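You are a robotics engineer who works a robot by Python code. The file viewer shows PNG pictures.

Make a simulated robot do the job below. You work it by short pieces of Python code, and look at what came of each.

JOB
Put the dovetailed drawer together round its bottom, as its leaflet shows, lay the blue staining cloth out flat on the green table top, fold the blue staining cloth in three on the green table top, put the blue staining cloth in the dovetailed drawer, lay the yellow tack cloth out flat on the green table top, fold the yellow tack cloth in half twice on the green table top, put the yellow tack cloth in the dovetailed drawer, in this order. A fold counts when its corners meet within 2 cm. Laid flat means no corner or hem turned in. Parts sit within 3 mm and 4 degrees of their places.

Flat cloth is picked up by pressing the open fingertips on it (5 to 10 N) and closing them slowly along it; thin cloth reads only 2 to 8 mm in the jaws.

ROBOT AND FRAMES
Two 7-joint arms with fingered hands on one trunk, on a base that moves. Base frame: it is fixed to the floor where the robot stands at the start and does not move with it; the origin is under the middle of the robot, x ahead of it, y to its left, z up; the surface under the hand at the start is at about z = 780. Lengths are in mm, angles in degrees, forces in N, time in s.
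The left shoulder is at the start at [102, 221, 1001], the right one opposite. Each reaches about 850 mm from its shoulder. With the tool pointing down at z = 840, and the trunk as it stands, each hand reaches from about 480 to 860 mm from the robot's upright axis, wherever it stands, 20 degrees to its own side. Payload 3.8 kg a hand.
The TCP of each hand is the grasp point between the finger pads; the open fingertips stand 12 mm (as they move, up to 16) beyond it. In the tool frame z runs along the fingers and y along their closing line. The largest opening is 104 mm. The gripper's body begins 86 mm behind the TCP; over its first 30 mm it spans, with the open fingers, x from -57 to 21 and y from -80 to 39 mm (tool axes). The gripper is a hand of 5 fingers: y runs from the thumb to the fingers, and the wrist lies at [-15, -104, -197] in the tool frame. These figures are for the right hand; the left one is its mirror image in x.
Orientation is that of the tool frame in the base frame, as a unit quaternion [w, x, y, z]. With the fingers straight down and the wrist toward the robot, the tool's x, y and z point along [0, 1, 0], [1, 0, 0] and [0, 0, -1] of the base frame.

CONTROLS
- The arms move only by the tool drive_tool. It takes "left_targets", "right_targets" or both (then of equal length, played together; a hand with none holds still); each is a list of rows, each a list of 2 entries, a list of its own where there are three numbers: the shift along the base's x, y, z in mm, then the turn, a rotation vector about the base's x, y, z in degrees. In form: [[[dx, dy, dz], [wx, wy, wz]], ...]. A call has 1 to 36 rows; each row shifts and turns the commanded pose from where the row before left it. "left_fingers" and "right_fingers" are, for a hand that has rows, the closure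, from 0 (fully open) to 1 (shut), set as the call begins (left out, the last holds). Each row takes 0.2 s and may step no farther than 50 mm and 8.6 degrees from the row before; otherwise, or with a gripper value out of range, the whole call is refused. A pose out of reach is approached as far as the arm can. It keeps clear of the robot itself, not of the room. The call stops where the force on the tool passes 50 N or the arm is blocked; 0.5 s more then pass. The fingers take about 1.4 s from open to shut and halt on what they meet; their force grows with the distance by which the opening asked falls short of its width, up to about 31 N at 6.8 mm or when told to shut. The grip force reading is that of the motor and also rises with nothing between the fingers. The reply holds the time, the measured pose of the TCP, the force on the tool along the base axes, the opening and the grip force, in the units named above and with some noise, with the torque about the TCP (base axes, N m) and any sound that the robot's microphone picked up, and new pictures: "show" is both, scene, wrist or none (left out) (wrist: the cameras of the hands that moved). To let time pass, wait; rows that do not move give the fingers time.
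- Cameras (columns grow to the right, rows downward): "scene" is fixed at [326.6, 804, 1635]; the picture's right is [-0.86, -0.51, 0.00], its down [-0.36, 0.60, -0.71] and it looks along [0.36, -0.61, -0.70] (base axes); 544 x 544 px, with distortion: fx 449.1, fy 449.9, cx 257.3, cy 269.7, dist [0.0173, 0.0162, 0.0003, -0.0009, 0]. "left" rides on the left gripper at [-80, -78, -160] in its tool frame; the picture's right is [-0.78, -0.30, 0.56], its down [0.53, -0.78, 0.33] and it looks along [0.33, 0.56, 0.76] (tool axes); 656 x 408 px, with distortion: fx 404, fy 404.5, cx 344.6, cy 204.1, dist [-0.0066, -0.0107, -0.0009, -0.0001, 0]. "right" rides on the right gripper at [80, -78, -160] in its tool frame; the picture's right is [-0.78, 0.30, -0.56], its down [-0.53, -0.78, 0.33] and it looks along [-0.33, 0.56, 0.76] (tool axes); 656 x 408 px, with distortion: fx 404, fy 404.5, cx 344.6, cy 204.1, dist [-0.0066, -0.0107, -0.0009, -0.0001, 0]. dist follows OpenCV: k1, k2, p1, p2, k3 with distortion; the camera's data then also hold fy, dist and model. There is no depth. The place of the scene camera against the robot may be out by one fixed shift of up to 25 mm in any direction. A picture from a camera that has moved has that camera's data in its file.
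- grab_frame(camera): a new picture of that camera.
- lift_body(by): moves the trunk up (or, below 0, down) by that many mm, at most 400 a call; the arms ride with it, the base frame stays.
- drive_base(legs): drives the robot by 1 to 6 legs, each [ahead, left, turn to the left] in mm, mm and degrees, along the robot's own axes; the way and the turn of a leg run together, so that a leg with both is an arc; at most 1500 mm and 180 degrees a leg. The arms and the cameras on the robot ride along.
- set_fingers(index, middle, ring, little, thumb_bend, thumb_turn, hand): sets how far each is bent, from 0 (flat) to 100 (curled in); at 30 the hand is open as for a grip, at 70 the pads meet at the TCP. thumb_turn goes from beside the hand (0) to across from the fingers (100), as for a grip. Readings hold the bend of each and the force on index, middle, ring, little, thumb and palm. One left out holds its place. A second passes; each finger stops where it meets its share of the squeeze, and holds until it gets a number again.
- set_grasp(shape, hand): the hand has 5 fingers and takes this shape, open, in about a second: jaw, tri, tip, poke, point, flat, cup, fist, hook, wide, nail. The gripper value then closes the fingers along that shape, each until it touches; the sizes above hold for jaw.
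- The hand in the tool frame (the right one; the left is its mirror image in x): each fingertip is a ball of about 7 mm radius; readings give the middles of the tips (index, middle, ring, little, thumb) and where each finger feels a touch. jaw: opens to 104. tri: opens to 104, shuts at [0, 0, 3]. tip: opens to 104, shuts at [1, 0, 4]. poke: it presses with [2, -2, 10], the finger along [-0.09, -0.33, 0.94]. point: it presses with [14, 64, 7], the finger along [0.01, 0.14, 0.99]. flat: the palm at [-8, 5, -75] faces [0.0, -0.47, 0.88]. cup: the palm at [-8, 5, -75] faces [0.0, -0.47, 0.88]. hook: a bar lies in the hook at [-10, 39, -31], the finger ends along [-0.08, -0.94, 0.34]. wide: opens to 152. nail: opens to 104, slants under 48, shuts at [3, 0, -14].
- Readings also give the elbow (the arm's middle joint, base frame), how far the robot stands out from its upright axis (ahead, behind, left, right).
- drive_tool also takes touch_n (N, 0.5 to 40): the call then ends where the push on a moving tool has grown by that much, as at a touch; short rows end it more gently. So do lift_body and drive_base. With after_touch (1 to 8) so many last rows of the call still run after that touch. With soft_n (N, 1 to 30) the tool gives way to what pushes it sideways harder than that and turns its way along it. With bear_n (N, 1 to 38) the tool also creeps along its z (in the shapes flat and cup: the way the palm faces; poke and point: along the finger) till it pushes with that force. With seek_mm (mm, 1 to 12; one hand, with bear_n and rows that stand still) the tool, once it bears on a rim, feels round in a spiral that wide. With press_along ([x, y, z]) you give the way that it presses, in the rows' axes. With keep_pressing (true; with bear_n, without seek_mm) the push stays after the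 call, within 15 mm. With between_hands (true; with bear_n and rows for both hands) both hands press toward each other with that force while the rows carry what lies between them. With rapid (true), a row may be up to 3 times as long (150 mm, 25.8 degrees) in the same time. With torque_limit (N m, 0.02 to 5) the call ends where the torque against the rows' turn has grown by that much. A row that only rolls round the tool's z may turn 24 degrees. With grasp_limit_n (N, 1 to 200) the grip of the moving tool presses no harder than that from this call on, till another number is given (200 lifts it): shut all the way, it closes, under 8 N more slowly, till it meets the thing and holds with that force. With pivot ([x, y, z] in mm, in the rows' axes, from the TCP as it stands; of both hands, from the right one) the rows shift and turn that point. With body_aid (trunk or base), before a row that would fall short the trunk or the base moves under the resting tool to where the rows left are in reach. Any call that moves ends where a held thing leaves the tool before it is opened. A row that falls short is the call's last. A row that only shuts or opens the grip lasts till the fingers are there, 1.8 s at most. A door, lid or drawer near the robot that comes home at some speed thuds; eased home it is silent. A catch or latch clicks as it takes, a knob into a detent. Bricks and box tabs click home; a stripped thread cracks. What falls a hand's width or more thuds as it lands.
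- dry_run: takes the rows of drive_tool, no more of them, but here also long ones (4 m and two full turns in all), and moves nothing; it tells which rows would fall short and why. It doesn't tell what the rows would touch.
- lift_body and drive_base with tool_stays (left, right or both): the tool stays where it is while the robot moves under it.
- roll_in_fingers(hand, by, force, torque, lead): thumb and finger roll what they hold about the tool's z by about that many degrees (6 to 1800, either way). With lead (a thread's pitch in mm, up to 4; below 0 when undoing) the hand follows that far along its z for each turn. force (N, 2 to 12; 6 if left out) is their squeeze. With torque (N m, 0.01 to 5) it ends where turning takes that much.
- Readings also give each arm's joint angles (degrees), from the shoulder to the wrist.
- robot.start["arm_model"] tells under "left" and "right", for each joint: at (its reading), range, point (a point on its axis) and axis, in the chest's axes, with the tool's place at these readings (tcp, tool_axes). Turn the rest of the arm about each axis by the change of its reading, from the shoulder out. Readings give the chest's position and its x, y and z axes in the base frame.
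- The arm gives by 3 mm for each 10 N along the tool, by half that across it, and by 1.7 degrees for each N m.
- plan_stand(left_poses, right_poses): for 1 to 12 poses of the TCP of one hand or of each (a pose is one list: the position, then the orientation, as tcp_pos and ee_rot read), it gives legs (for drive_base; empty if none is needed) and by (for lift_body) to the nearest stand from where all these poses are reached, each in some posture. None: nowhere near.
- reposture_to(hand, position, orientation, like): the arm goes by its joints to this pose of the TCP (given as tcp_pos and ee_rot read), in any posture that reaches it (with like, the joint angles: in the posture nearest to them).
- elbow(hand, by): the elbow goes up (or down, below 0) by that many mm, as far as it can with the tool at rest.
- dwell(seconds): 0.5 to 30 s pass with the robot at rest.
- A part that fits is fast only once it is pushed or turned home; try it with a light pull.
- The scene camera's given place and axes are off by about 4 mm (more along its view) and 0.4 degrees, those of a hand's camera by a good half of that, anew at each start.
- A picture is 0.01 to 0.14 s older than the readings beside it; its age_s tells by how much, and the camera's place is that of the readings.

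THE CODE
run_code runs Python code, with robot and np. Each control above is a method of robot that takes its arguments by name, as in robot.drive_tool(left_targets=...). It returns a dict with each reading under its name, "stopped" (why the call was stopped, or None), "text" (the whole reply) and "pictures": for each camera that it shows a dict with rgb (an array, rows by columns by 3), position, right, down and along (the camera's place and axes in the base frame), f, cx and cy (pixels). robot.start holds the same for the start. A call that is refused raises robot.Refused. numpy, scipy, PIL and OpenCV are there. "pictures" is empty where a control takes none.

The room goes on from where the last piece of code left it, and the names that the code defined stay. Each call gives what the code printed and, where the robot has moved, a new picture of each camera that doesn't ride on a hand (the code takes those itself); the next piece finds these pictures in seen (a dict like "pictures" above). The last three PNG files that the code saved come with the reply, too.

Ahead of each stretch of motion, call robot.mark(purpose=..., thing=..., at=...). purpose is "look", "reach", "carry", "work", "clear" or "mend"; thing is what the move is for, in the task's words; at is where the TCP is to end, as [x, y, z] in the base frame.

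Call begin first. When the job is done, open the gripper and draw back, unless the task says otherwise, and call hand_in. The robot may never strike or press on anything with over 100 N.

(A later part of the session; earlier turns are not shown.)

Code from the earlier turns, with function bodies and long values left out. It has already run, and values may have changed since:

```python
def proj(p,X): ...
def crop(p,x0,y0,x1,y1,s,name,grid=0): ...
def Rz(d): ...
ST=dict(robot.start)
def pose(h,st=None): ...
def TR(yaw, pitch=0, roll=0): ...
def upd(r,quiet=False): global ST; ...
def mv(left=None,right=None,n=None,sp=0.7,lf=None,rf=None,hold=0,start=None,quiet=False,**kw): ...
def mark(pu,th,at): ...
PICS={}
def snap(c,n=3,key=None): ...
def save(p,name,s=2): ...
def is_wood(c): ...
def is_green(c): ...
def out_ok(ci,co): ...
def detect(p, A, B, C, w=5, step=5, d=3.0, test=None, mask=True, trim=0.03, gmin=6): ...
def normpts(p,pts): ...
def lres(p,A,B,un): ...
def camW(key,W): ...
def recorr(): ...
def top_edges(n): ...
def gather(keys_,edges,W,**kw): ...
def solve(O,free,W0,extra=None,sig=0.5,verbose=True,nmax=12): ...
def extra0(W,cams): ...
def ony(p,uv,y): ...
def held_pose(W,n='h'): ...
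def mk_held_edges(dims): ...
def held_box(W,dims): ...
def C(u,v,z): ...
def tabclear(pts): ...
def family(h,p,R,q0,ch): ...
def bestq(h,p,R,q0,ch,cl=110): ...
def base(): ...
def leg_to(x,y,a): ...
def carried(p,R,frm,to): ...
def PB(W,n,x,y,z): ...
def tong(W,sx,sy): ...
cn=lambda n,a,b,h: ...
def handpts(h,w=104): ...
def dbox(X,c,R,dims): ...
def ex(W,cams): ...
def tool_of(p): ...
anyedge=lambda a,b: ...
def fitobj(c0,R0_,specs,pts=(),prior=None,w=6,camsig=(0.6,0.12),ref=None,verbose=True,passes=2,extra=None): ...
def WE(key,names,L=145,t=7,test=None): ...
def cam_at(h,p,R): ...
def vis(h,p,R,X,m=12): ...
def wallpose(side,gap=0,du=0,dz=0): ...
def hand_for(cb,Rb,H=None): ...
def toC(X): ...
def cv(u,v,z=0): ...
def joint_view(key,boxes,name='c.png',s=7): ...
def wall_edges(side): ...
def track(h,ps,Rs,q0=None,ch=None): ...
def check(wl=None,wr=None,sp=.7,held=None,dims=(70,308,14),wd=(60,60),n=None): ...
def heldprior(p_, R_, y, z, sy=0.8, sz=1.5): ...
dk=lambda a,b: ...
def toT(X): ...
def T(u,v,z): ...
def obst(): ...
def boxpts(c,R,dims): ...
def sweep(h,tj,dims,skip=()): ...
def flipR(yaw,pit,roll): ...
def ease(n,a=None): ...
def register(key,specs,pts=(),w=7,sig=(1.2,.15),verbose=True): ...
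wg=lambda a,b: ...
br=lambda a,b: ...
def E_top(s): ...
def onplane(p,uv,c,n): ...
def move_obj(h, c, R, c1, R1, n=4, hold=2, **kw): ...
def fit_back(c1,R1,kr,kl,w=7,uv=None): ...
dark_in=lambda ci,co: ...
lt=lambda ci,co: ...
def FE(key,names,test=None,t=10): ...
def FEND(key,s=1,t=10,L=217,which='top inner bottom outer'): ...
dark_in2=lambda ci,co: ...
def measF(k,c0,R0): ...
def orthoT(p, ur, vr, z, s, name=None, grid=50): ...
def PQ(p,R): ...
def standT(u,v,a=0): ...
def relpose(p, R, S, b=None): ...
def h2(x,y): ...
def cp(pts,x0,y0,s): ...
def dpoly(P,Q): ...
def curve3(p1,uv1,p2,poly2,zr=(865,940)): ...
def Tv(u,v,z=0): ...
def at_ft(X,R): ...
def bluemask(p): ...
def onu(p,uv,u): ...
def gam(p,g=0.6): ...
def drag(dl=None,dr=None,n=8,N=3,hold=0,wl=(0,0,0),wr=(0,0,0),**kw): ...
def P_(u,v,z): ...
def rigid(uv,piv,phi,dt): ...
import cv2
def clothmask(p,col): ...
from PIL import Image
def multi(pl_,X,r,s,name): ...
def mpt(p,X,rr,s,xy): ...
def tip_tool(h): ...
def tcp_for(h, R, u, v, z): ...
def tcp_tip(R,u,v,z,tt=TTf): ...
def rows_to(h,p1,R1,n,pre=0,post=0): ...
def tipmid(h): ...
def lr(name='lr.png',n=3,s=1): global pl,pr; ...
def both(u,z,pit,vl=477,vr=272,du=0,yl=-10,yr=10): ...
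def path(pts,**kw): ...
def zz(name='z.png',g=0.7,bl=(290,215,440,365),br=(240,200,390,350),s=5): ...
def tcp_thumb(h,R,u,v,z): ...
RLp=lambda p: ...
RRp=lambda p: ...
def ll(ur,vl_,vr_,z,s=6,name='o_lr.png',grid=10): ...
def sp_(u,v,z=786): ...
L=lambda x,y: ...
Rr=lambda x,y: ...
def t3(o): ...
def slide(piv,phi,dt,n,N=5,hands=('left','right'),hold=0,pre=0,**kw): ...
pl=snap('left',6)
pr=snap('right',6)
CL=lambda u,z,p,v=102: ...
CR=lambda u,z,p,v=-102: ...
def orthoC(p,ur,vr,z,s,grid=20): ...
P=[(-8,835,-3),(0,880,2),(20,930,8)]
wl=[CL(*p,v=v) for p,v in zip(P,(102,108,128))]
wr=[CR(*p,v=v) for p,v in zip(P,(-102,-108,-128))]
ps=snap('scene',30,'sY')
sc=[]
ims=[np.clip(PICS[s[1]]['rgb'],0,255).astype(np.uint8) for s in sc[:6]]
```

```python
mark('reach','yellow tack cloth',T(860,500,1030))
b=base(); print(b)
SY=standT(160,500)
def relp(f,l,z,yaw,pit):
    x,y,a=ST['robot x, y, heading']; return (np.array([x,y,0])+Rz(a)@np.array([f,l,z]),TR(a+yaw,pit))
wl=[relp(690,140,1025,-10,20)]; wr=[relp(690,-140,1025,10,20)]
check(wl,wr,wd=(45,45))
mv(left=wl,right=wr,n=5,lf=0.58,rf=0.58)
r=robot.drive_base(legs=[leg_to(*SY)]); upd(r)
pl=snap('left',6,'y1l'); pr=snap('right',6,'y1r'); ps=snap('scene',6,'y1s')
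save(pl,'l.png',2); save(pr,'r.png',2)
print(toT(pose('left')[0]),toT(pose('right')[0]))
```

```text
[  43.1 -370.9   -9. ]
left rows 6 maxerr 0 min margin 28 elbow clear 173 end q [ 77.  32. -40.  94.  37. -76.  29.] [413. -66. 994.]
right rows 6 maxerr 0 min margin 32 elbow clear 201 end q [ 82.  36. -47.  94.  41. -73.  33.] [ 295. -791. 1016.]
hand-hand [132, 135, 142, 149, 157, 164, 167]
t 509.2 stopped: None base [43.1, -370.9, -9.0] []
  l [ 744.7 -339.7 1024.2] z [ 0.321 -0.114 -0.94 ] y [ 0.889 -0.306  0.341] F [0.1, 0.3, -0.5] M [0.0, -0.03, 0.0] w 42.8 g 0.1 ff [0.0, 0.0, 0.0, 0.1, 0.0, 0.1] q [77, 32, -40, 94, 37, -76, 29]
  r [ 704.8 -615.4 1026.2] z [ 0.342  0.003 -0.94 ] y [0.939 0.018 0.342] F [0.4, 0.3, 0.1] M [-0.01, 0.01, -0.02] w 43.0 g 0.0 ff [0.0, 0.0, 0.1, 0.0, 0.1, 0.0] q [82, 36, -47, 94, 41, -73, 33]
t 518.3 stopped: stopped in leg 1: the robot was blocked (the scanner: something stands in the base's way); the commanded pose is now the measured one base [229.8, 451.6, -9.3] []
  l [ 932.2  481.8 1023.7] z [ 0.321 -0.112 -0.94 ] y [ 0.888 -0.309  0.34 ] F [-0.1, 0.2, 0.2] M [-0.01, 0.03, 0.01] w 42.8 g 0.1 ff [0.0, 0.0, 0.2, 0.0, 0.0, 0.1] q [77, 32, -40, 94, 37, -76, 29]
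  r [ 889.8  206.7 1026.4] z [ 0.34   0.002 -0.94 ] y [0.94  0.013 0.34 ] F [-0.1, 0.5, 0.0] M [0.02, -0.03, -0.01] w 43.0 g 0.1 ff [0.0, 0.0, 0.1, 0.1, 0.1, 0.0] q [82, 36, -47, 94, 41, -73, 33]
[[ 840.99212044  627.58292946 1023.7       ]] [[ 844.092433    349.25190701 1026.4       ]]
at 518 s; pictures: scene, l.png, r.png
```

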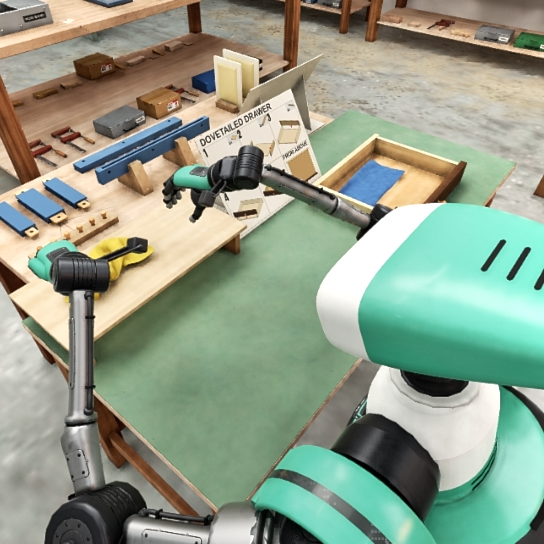

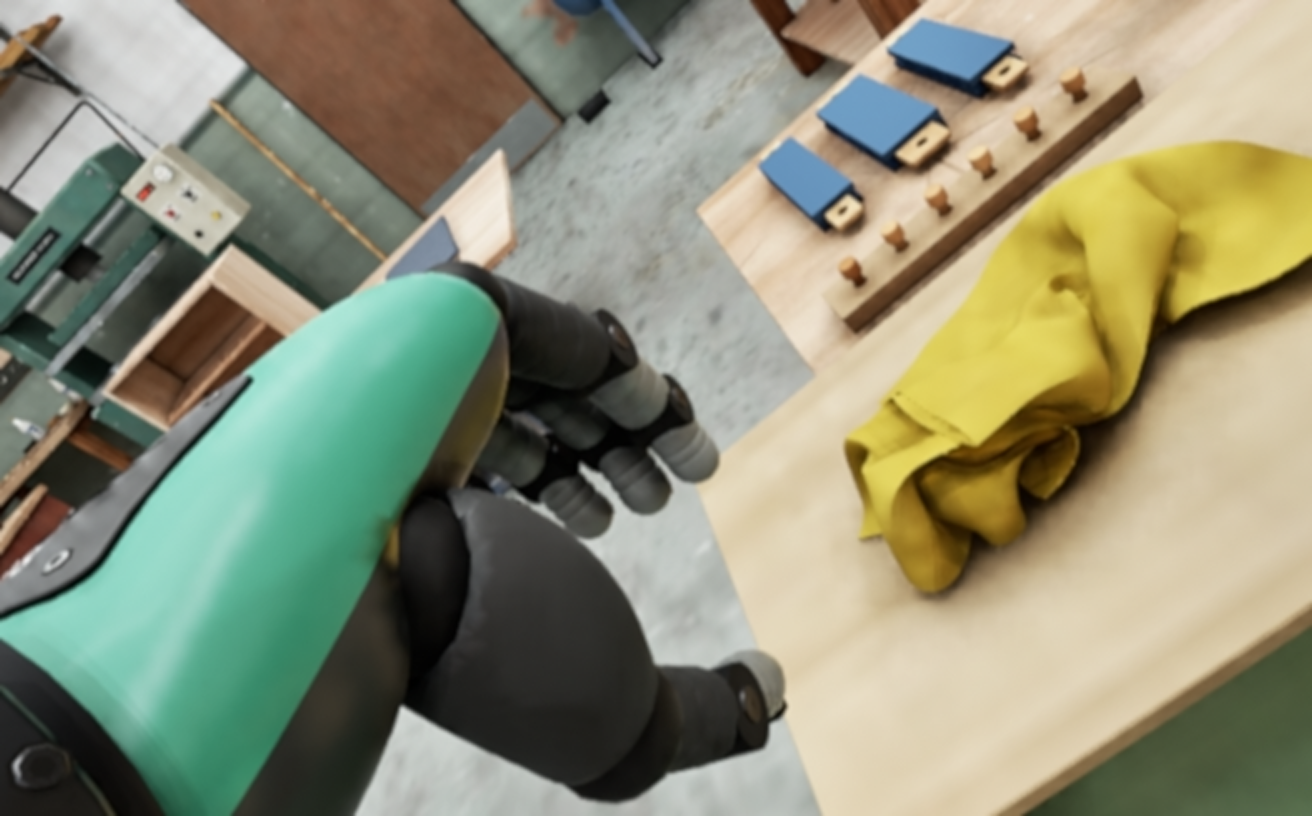

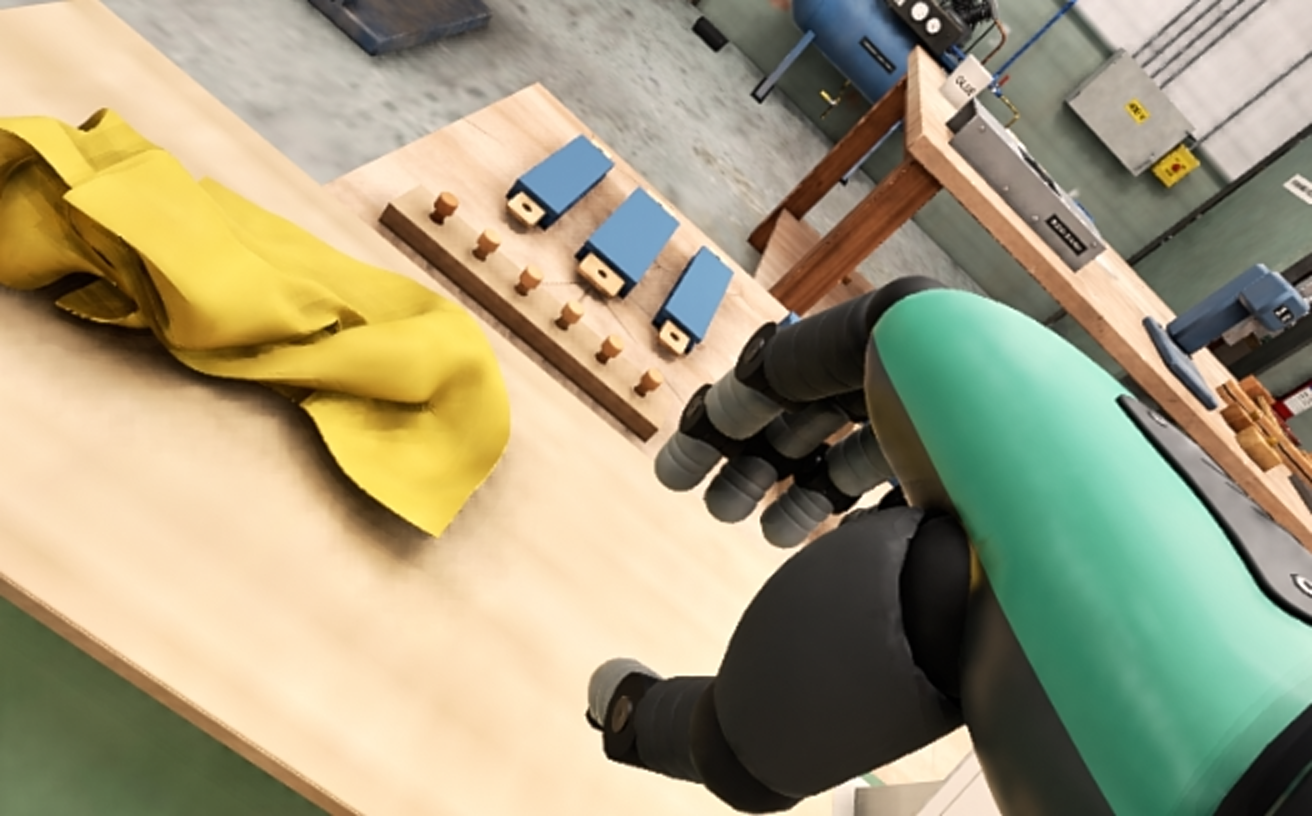

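```python
save(PICS['y1l'],'a.png',2); save(PICS['y1r'],'b.png',2)
```

```text
at 518 s; pictures: a.png, b.png
```

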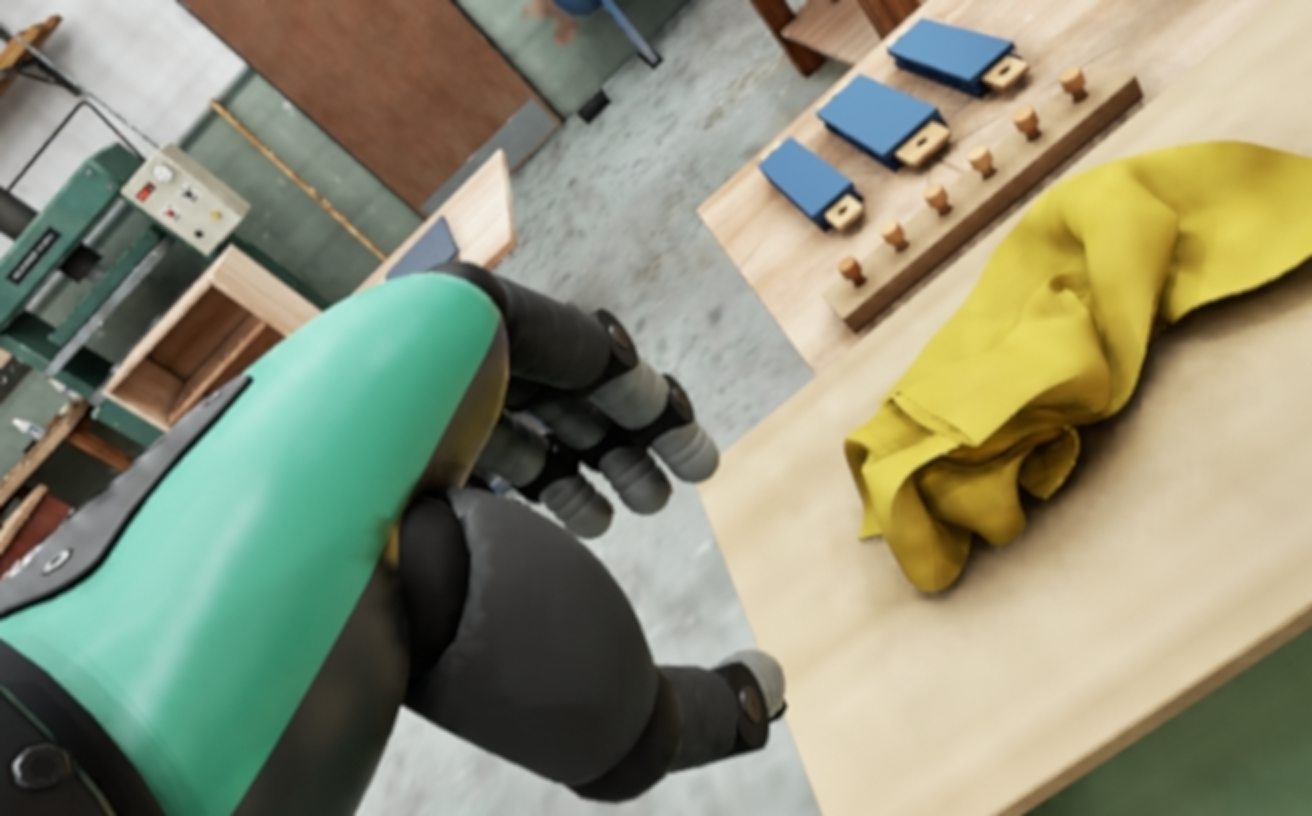

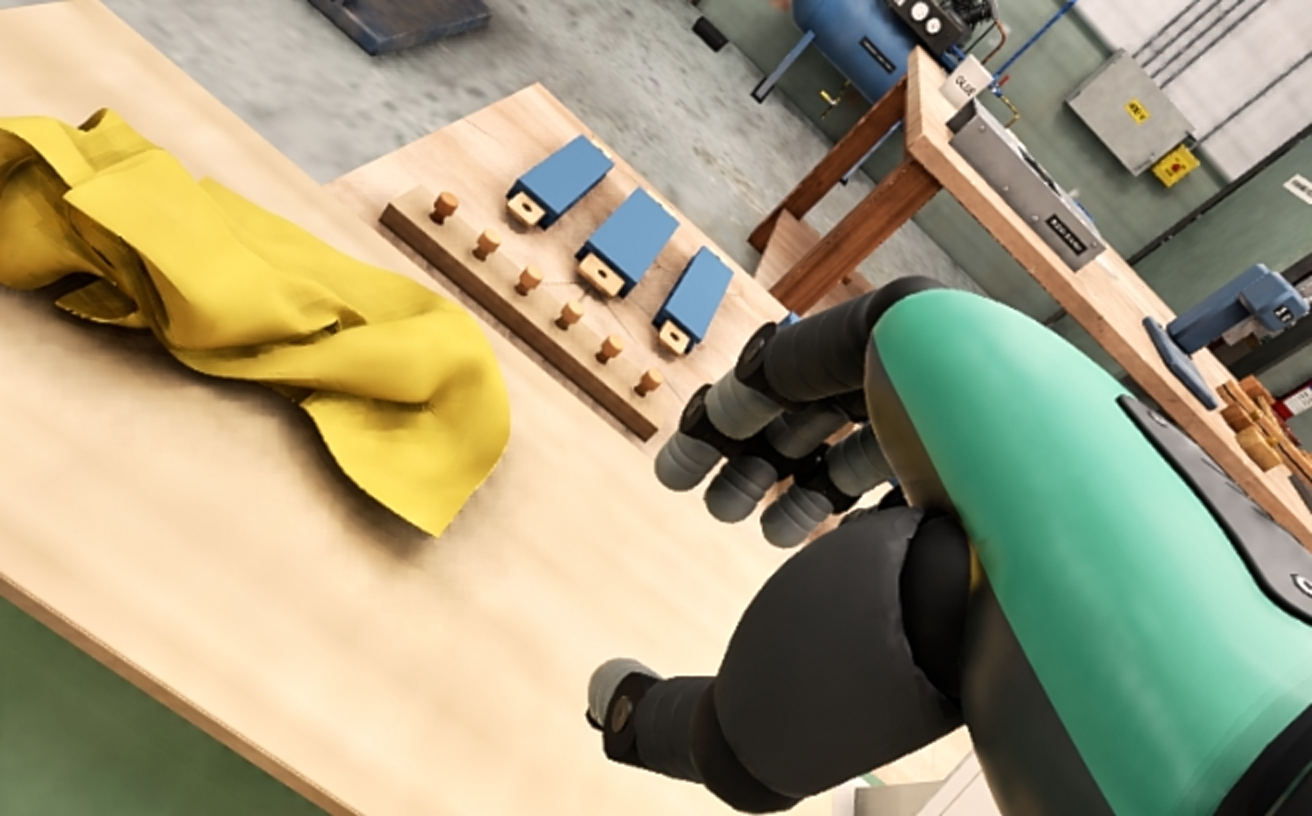

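```python
pl=snap('left',8,'y2l'); pr=snap('right',8,'y2r')
def gam(im,g=1.0): return ((np.clip(im,0,255)/255.)**g*255).astype(np.uint8)
def cropg(p,x0,y0,x1,y1,s,name,grid=20,g=1.0):
    q=dict(p); q['rgb']=gam(p['rgb'],g); return crop(q,x0,y0,x1,y1,s,name,grid)
cropg(pl,410,60,656,310,5,'a.png',20,0.9); cropg(pr,0,40,270,280,5,'b.png',20,1.0)
cropg(PICS['sY'],0,0,544,544,2,'c.png',0)
print(toT(pl['position']),toT(pr['position']))
```

```text
[[ 704.67872143  569.52488467 1146.90603717]] [[ 705.59957137  407.38186313 1150.82140517]]
at 518 s; pictures: a.png, b.png, c.png
```

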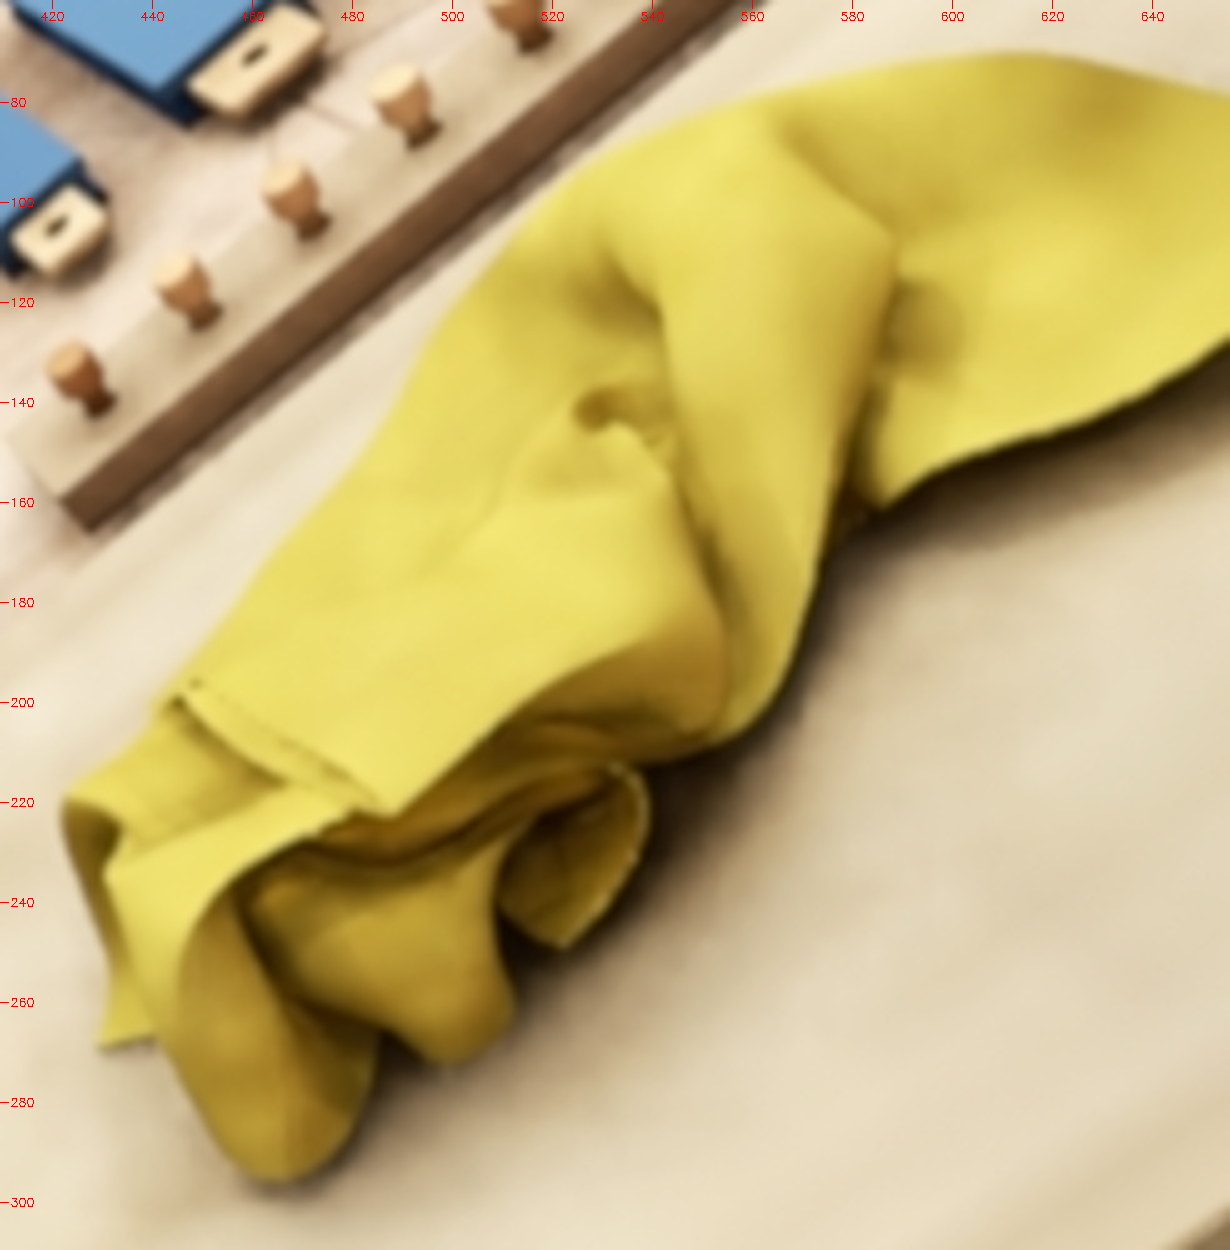

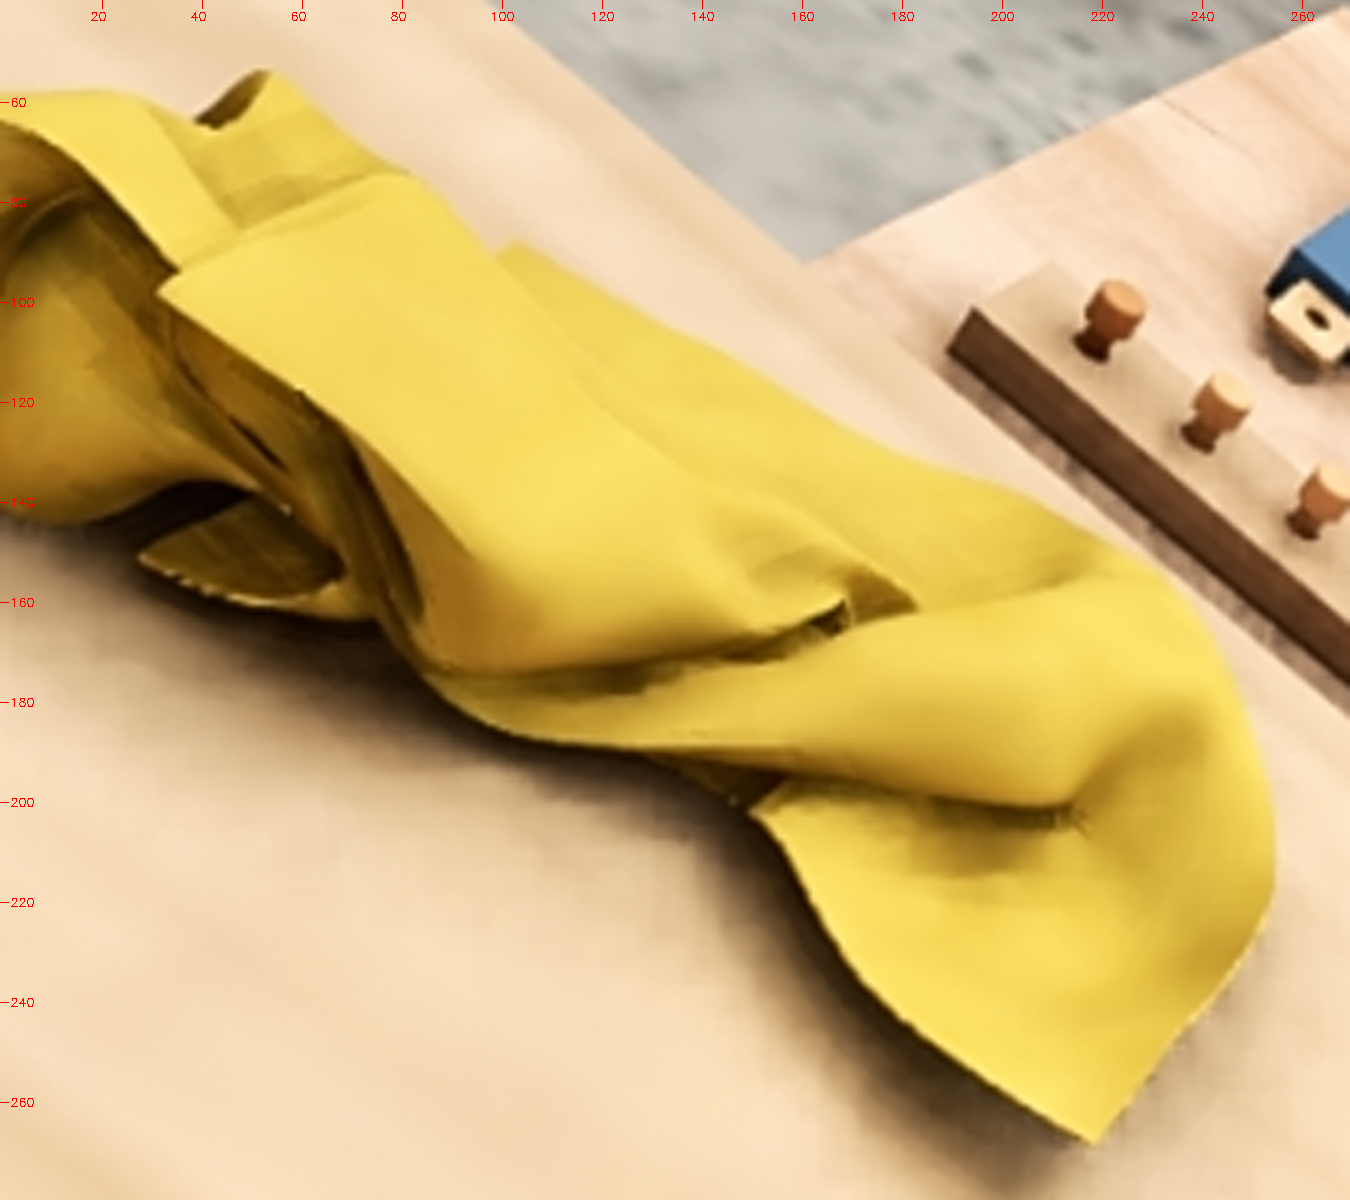

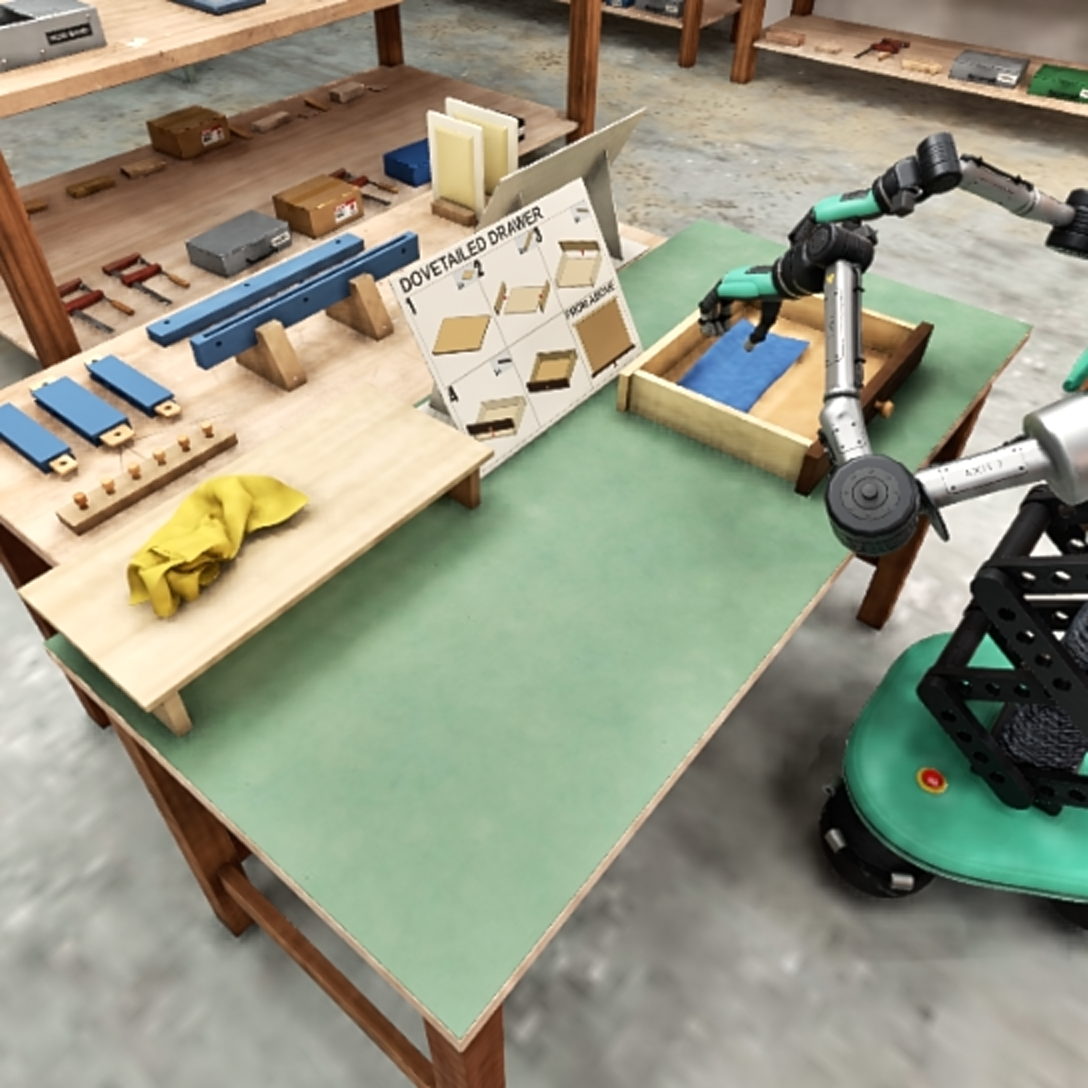

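```python
pS=PICS['sY']
print('Y3',t3([(pl,(488.5,222.5)),(pr,(31.5,97.8))]))
print('K1',t3([(pl,(586.5,160.5)),(pr,(149.5,201.5))]))
print('Y5',t3([(pl,(522,248.5)),(pr,(27.5,151.5))]))
print('Y3far',t3([(pl,(447,196.5)),(pr,(80,74))]))
print('loop',t3([(pl,(422.5,219)),(pr,(52,53.5))]))
print('pucker',t3([(pl,(526,140)),(pr,(170,154))]))
print('pucker2',t3([(pl,(588,110)),(pr,(214,202))]))
print('fold',t3([(pl,(554,205)),(pr,(87,172))]))
print('2nd',t3([(pl,(480,221)),(pr,(35,93))]))
cropg(pS,55,230,160,315,12,'c.png',10,1.0)
for nm,X in (('Y1',(922,389,891)),('Y3',(950,548,905)),('Y2',(958,622,872))): print(nm,proj(pS,T(*X)))
print([k for k in PICS])
```

```text
Y3 (array([914.3, 556.5, 922.2]), [[0.0, 0.0], [0.0, -0.0]])
K1 (array([944.3, 465.4, 878.3]), [[0.2, 0.2], [0.2, -0.2]])
Y5 (array([914.7, 548.5, 875.7]), [[0.5, 0.5], [0.6, -0.5]])
Y3far (array([971.1, 566.7, 915.5]), [[0.6, 0.6], [0.6, -0.7]])
loop (array([976.3, 595.3, 908.7]), [[0.3, 0.3], [0.3, -0.3]])
pucker (array([990.1, 483.2, 892.7]), [[1.1, 1.1], [1.0, -1.2]])
pucker2 (array([987.8, 427.9, 879.9]), [[-0.4, -0.4], [-0.3, 0.4]])
fold (array([923.6, 509.6, 884.9]), [[-0.5, -0.5], [-0.5, 0.5]])
2nd (array([921.5, 560.2, 920.6]), [[0.3, 0.4], [0.4, -0.4]])
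Y1 [[155.01126447 249.63066359]]
Y3 [[ 91.75651596 275.70405323]]
Y2 [[ 65.27667989 302.61566518]]
['S0', 'L0', 'R0', 'L1', 'S1', 'L2', 'S2', 'L3', 'L4', 'L5', 'L6', 'R1', 'R2', 'R3', 'L7', 'R4', 'L8', 'L9', 'R5', 'L10', 'R6', 'L11', 'R7', 'L12', 'L13', 'L14', 'L15', 'L16', 'L17', 'L18', 'L19', 'R8', 'R9', 'R10', 'R11', 'R12', 'R13', 'L20', 'L21', 'R14', 'L22', 'R15', 'R16', 'L23', 'R17', 'L24', 'R18', 'L25', 'S3', 'L26', 'R19', 'L27', 'L28', 'L29', 'R20', 'S4', 'R21', 'L30', 'S5', 'R22', 'L31', 'S6', 'R23', 'R24', 'R25', 'S7', 'L32', 'L33', 'S8', 'L34', 'L35', 'S9', 'L36', 'R26', 'S10', 'L37', 'R27', 'S11', 'L38', 'R28', 'xscene', 'xleft', 'xright', 'f1l', 'f1r', 'f1s', 'f2l', 'f2r', 'f2s', 'f3l', 'f3r', 'f4l', 'f4r', 'f4s', 'f5l', 'f5r', 'f5s', 'cmp', 'f6l', 'f6r', 'f7l', 'f7r', 'f8l', 'f8r', 'f9l', 'f9r', 'f9s', 'cl0', 'd1l', 'd1r', 'd1s', 'b1l', 'b1r', 'b1s', 'b2l', 'b2r', 'b3r', 'b4l', 'b4r', 'b5l', 'b5r', 'b6l', 'b6r', 'b7r', 'b8l', 'b8r', 'b9l', 'b9r', 'b10l', 'b10r', 't1l', 't1r', 't2l', 't2r', 't3l', 't3r', 'h1l', 'h1r', 'h1s', 'h2l', 'h2r', 'h2s', 'h3l', 'h3r', 'h3s', 'h4l', 'h4r', 'h4s', 'h5l', 'h5r', 'h5s', 'h6l', 'h6r', 'h6s', 'h7l', 'h7r', 'h7s', 'h8l', 'h8r', 'h8s', 'h9l', 'h9r', 'h9s', 'h10l', 'h10r', 'h10s', 'h11l', 'h11r', 'h11s', 'h12l', 'h12r', 'h12s', 'h13l', 'h13r', 'h14l', 'h14r', 'h14s', 'h15l', 'h15r', 'h15s', 'h16l', 'h16r', 'h16s', 'h17r', 'h17s', 'h18r', 'h19r', 's0', 'l0', 'r0', 's1', 'l1', 's2', 'l2', 's3', 'l3', 's4', 'l4', 's5', 'l5', 's6', 'l6', 's7', 'l7', 'r7', 'l8', 'r8', 'sY', 'y1l', 'y1r', 'y1s', 'y2l', 'y2r']
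at 518 s; pictures: c.png
```

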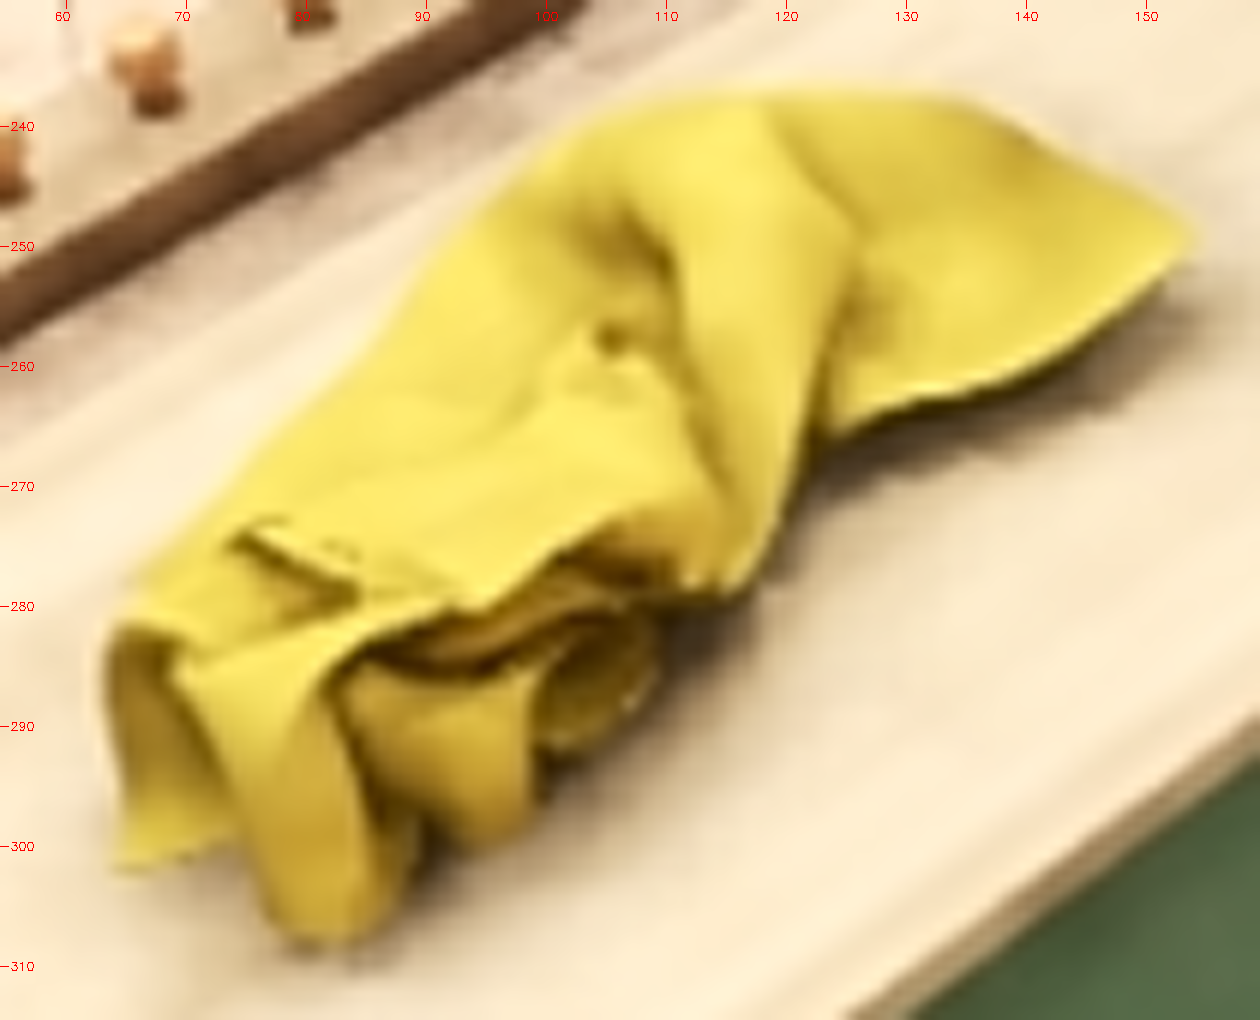

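```python
def sheet(keys,name,cols=3,s=0.7):
    ims=[cv2.resize(gam(PICS[k]['rgb']),(int(656*s),int(408*s))) for k in keys]
    for im,k in zip(ims,keys): cv2.putText(im,k,(5,20),0,0.7,(255,0,0),2)
    while len(ims)%cols: ims.append(np.zeros_like(ims[0]))
    Image.fromarray(np.vstack([np.hstack(ims[i:i+cols]) for i in range(0,len(ims),cols)])).save(name)
sheet(['b1l','b1r','b2l','b2r','b3r','b4l','b4r','b5l','b5r','b6l','b6r','b7r'],'a.png')
sheet(['b8l','b8r','b9l','b9r','b10l','b10r','t1l','t1r','t2l','t2r','t3l','t3r'],'b.png')
print('Y1',t3([(pr,(219,268.3)),(pS,(154.2,249.3))]))
# near hem by epipolar match
hemR=np.array([(150,202),(157,210),(163,221),(172,235),(182,245),(195,254),(207,261),(219,268)],float)
hr=np.vstack([np.linspace(a,b,20) for a,b in zip(hemR[:-1],hemR[1:])])
for uv in [(587,161),(600,152.5),(615,147.5),(630,143),(643,135.5),(655,128)]:
    best=min(((np.abs(np.array(t3([(pl,uv),(pr,tuple(q))])[1])).sum(),tuple(q)) for q in hr))
    print(uv,np.round(best[1],1),t3([(pl,uv),(pr,best[1])]))
```

```text
Y1 (array([924.4, 388.7, 889.6]), [[0.6, -1.2], [0.3, 0.3]])
(587, 161) [150. 202.] (array([944.9, 465. , 877.2]), [[-0.0, -0.0], [-0.0, 0.0]])
(600, 152.5) [154.1 206.6] (array([935.1, 458.2, 887. ]), [[-0.0, -0.0], [-0.0, 0.0]])
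(615, 147.5) [161.7 218.7] (array([933.1, 447.8, 883.6]), [[-0.0, -0.0], [-0.0, 0.0]])
(630, 143) [169.6 231.3] (array([932.1, 437.1, 878.6]), [[0.1, 0.1], [0.0, -0.1]])
(643, 135.5) [173.1 236.1] (array([923.6, 431.8, 886.7]), [[-0.0, -0.0], [-0.0, 0.0]])
(655, 128) [179.4 242.4] (array([919.7, 424.8, 890. ]), [[-0.0, -0.0], [-0.0, 0.0]])
at 518 s; pictures: a.png, b.png
```

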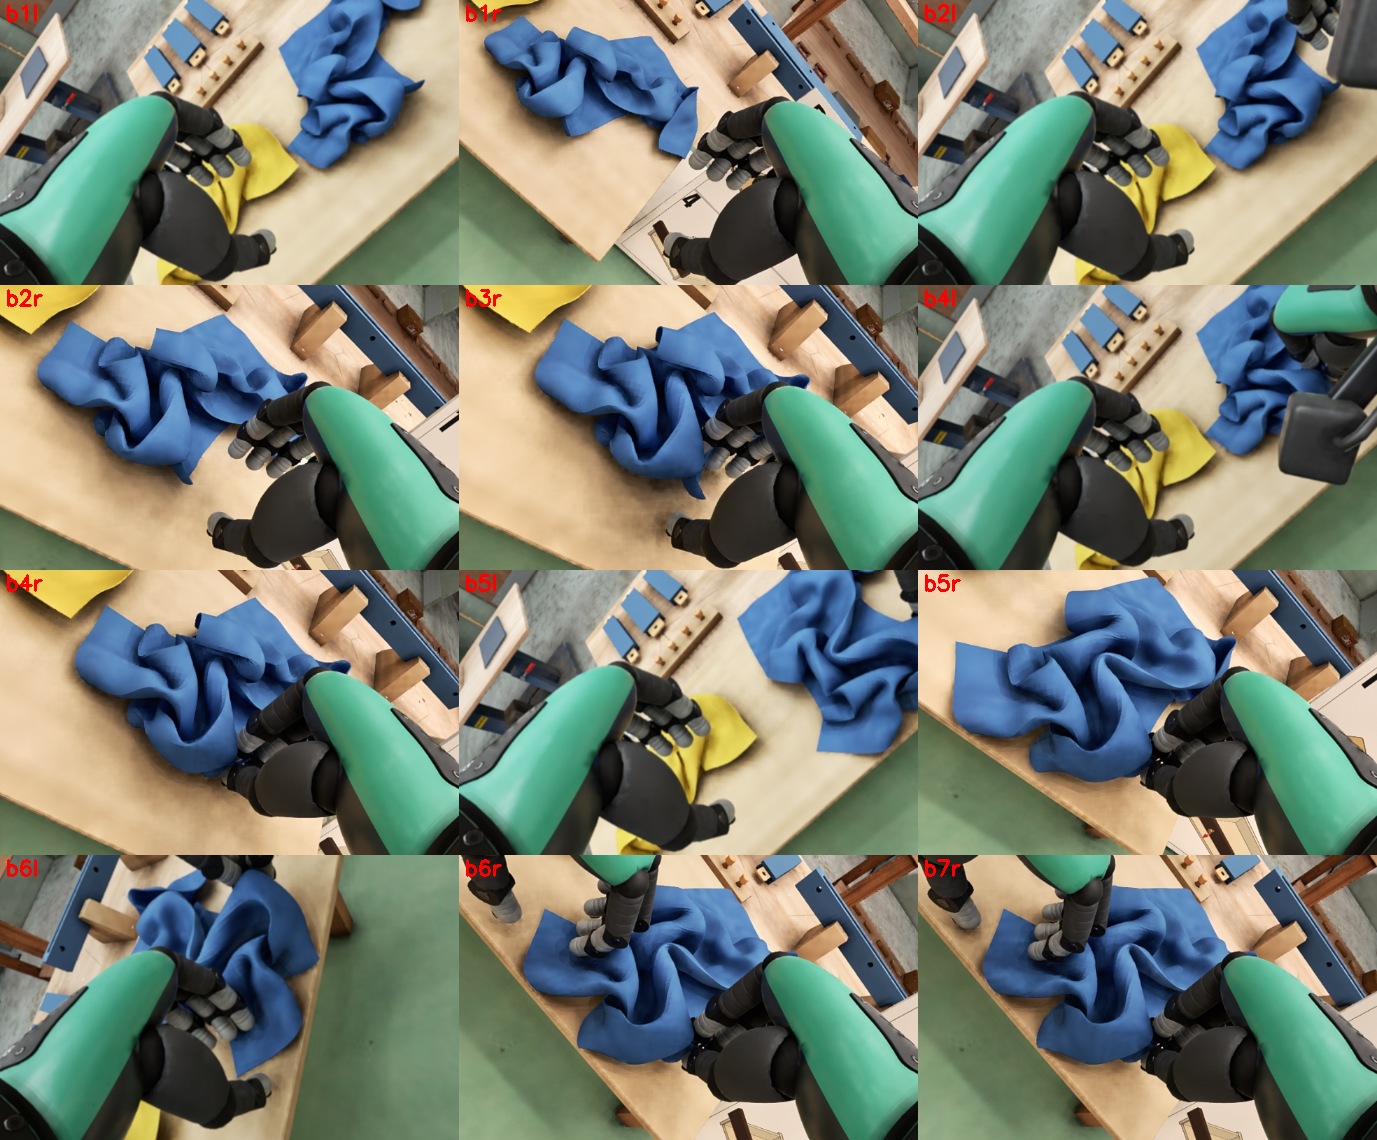

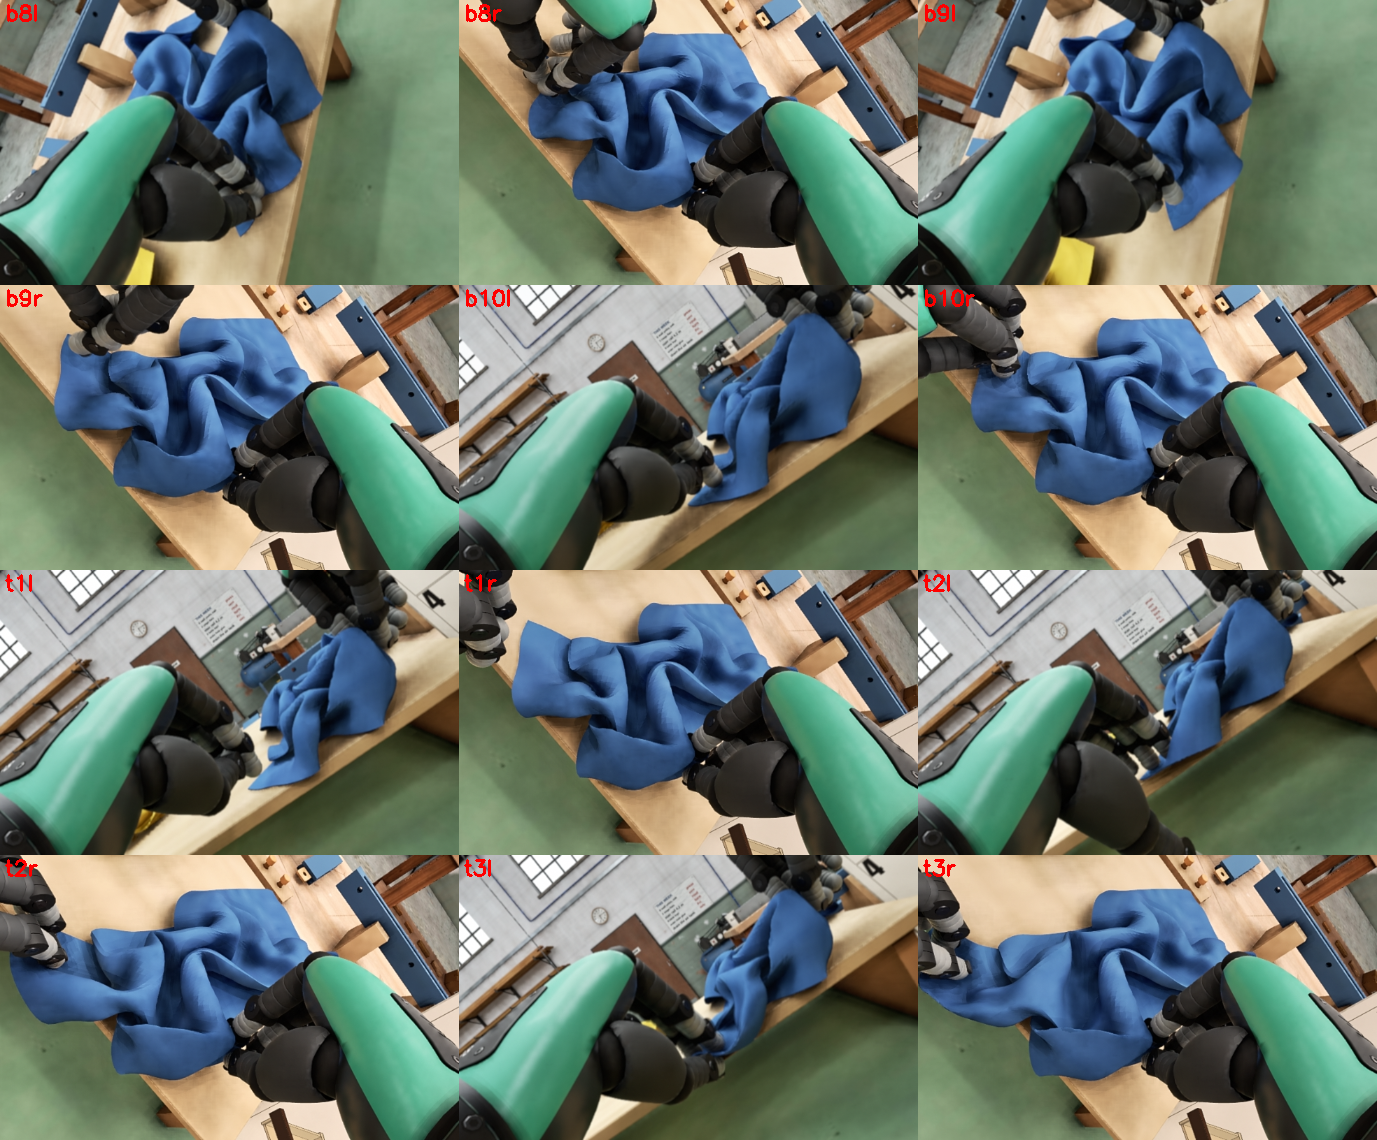

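```python
X=T(924,389,890)
ks=['b2r','b4l','b5l','b1l','y2r']
multi([PICS[k] for k in ks[:3]],X,[50,50,50],450,'a.png')
multi([PICS[k] for k in ks[3:]]+[PICS['b3r']],X,[50,50,50],450,'b.png')
for k in ks: print(k,proj(PICS[k],X).round(1),toT(PICS[k]['position']).round())
```

```text
b2r [[49.2 69.8]] [[ 821.  309. 1082.]]
b4l [[424.6 237.8]] [[ 780.  356. 1164.]]
b5l [[424.6 237.7]] [[ 780.  356. 1164.]]
b1l [[424.4 236.6]] [[ 779.  357. 1165.]]
y2r [[219.4 267. ]] [[ 706.  407. 1151.]]
at 518 s; pictures: a.png, b.png
```

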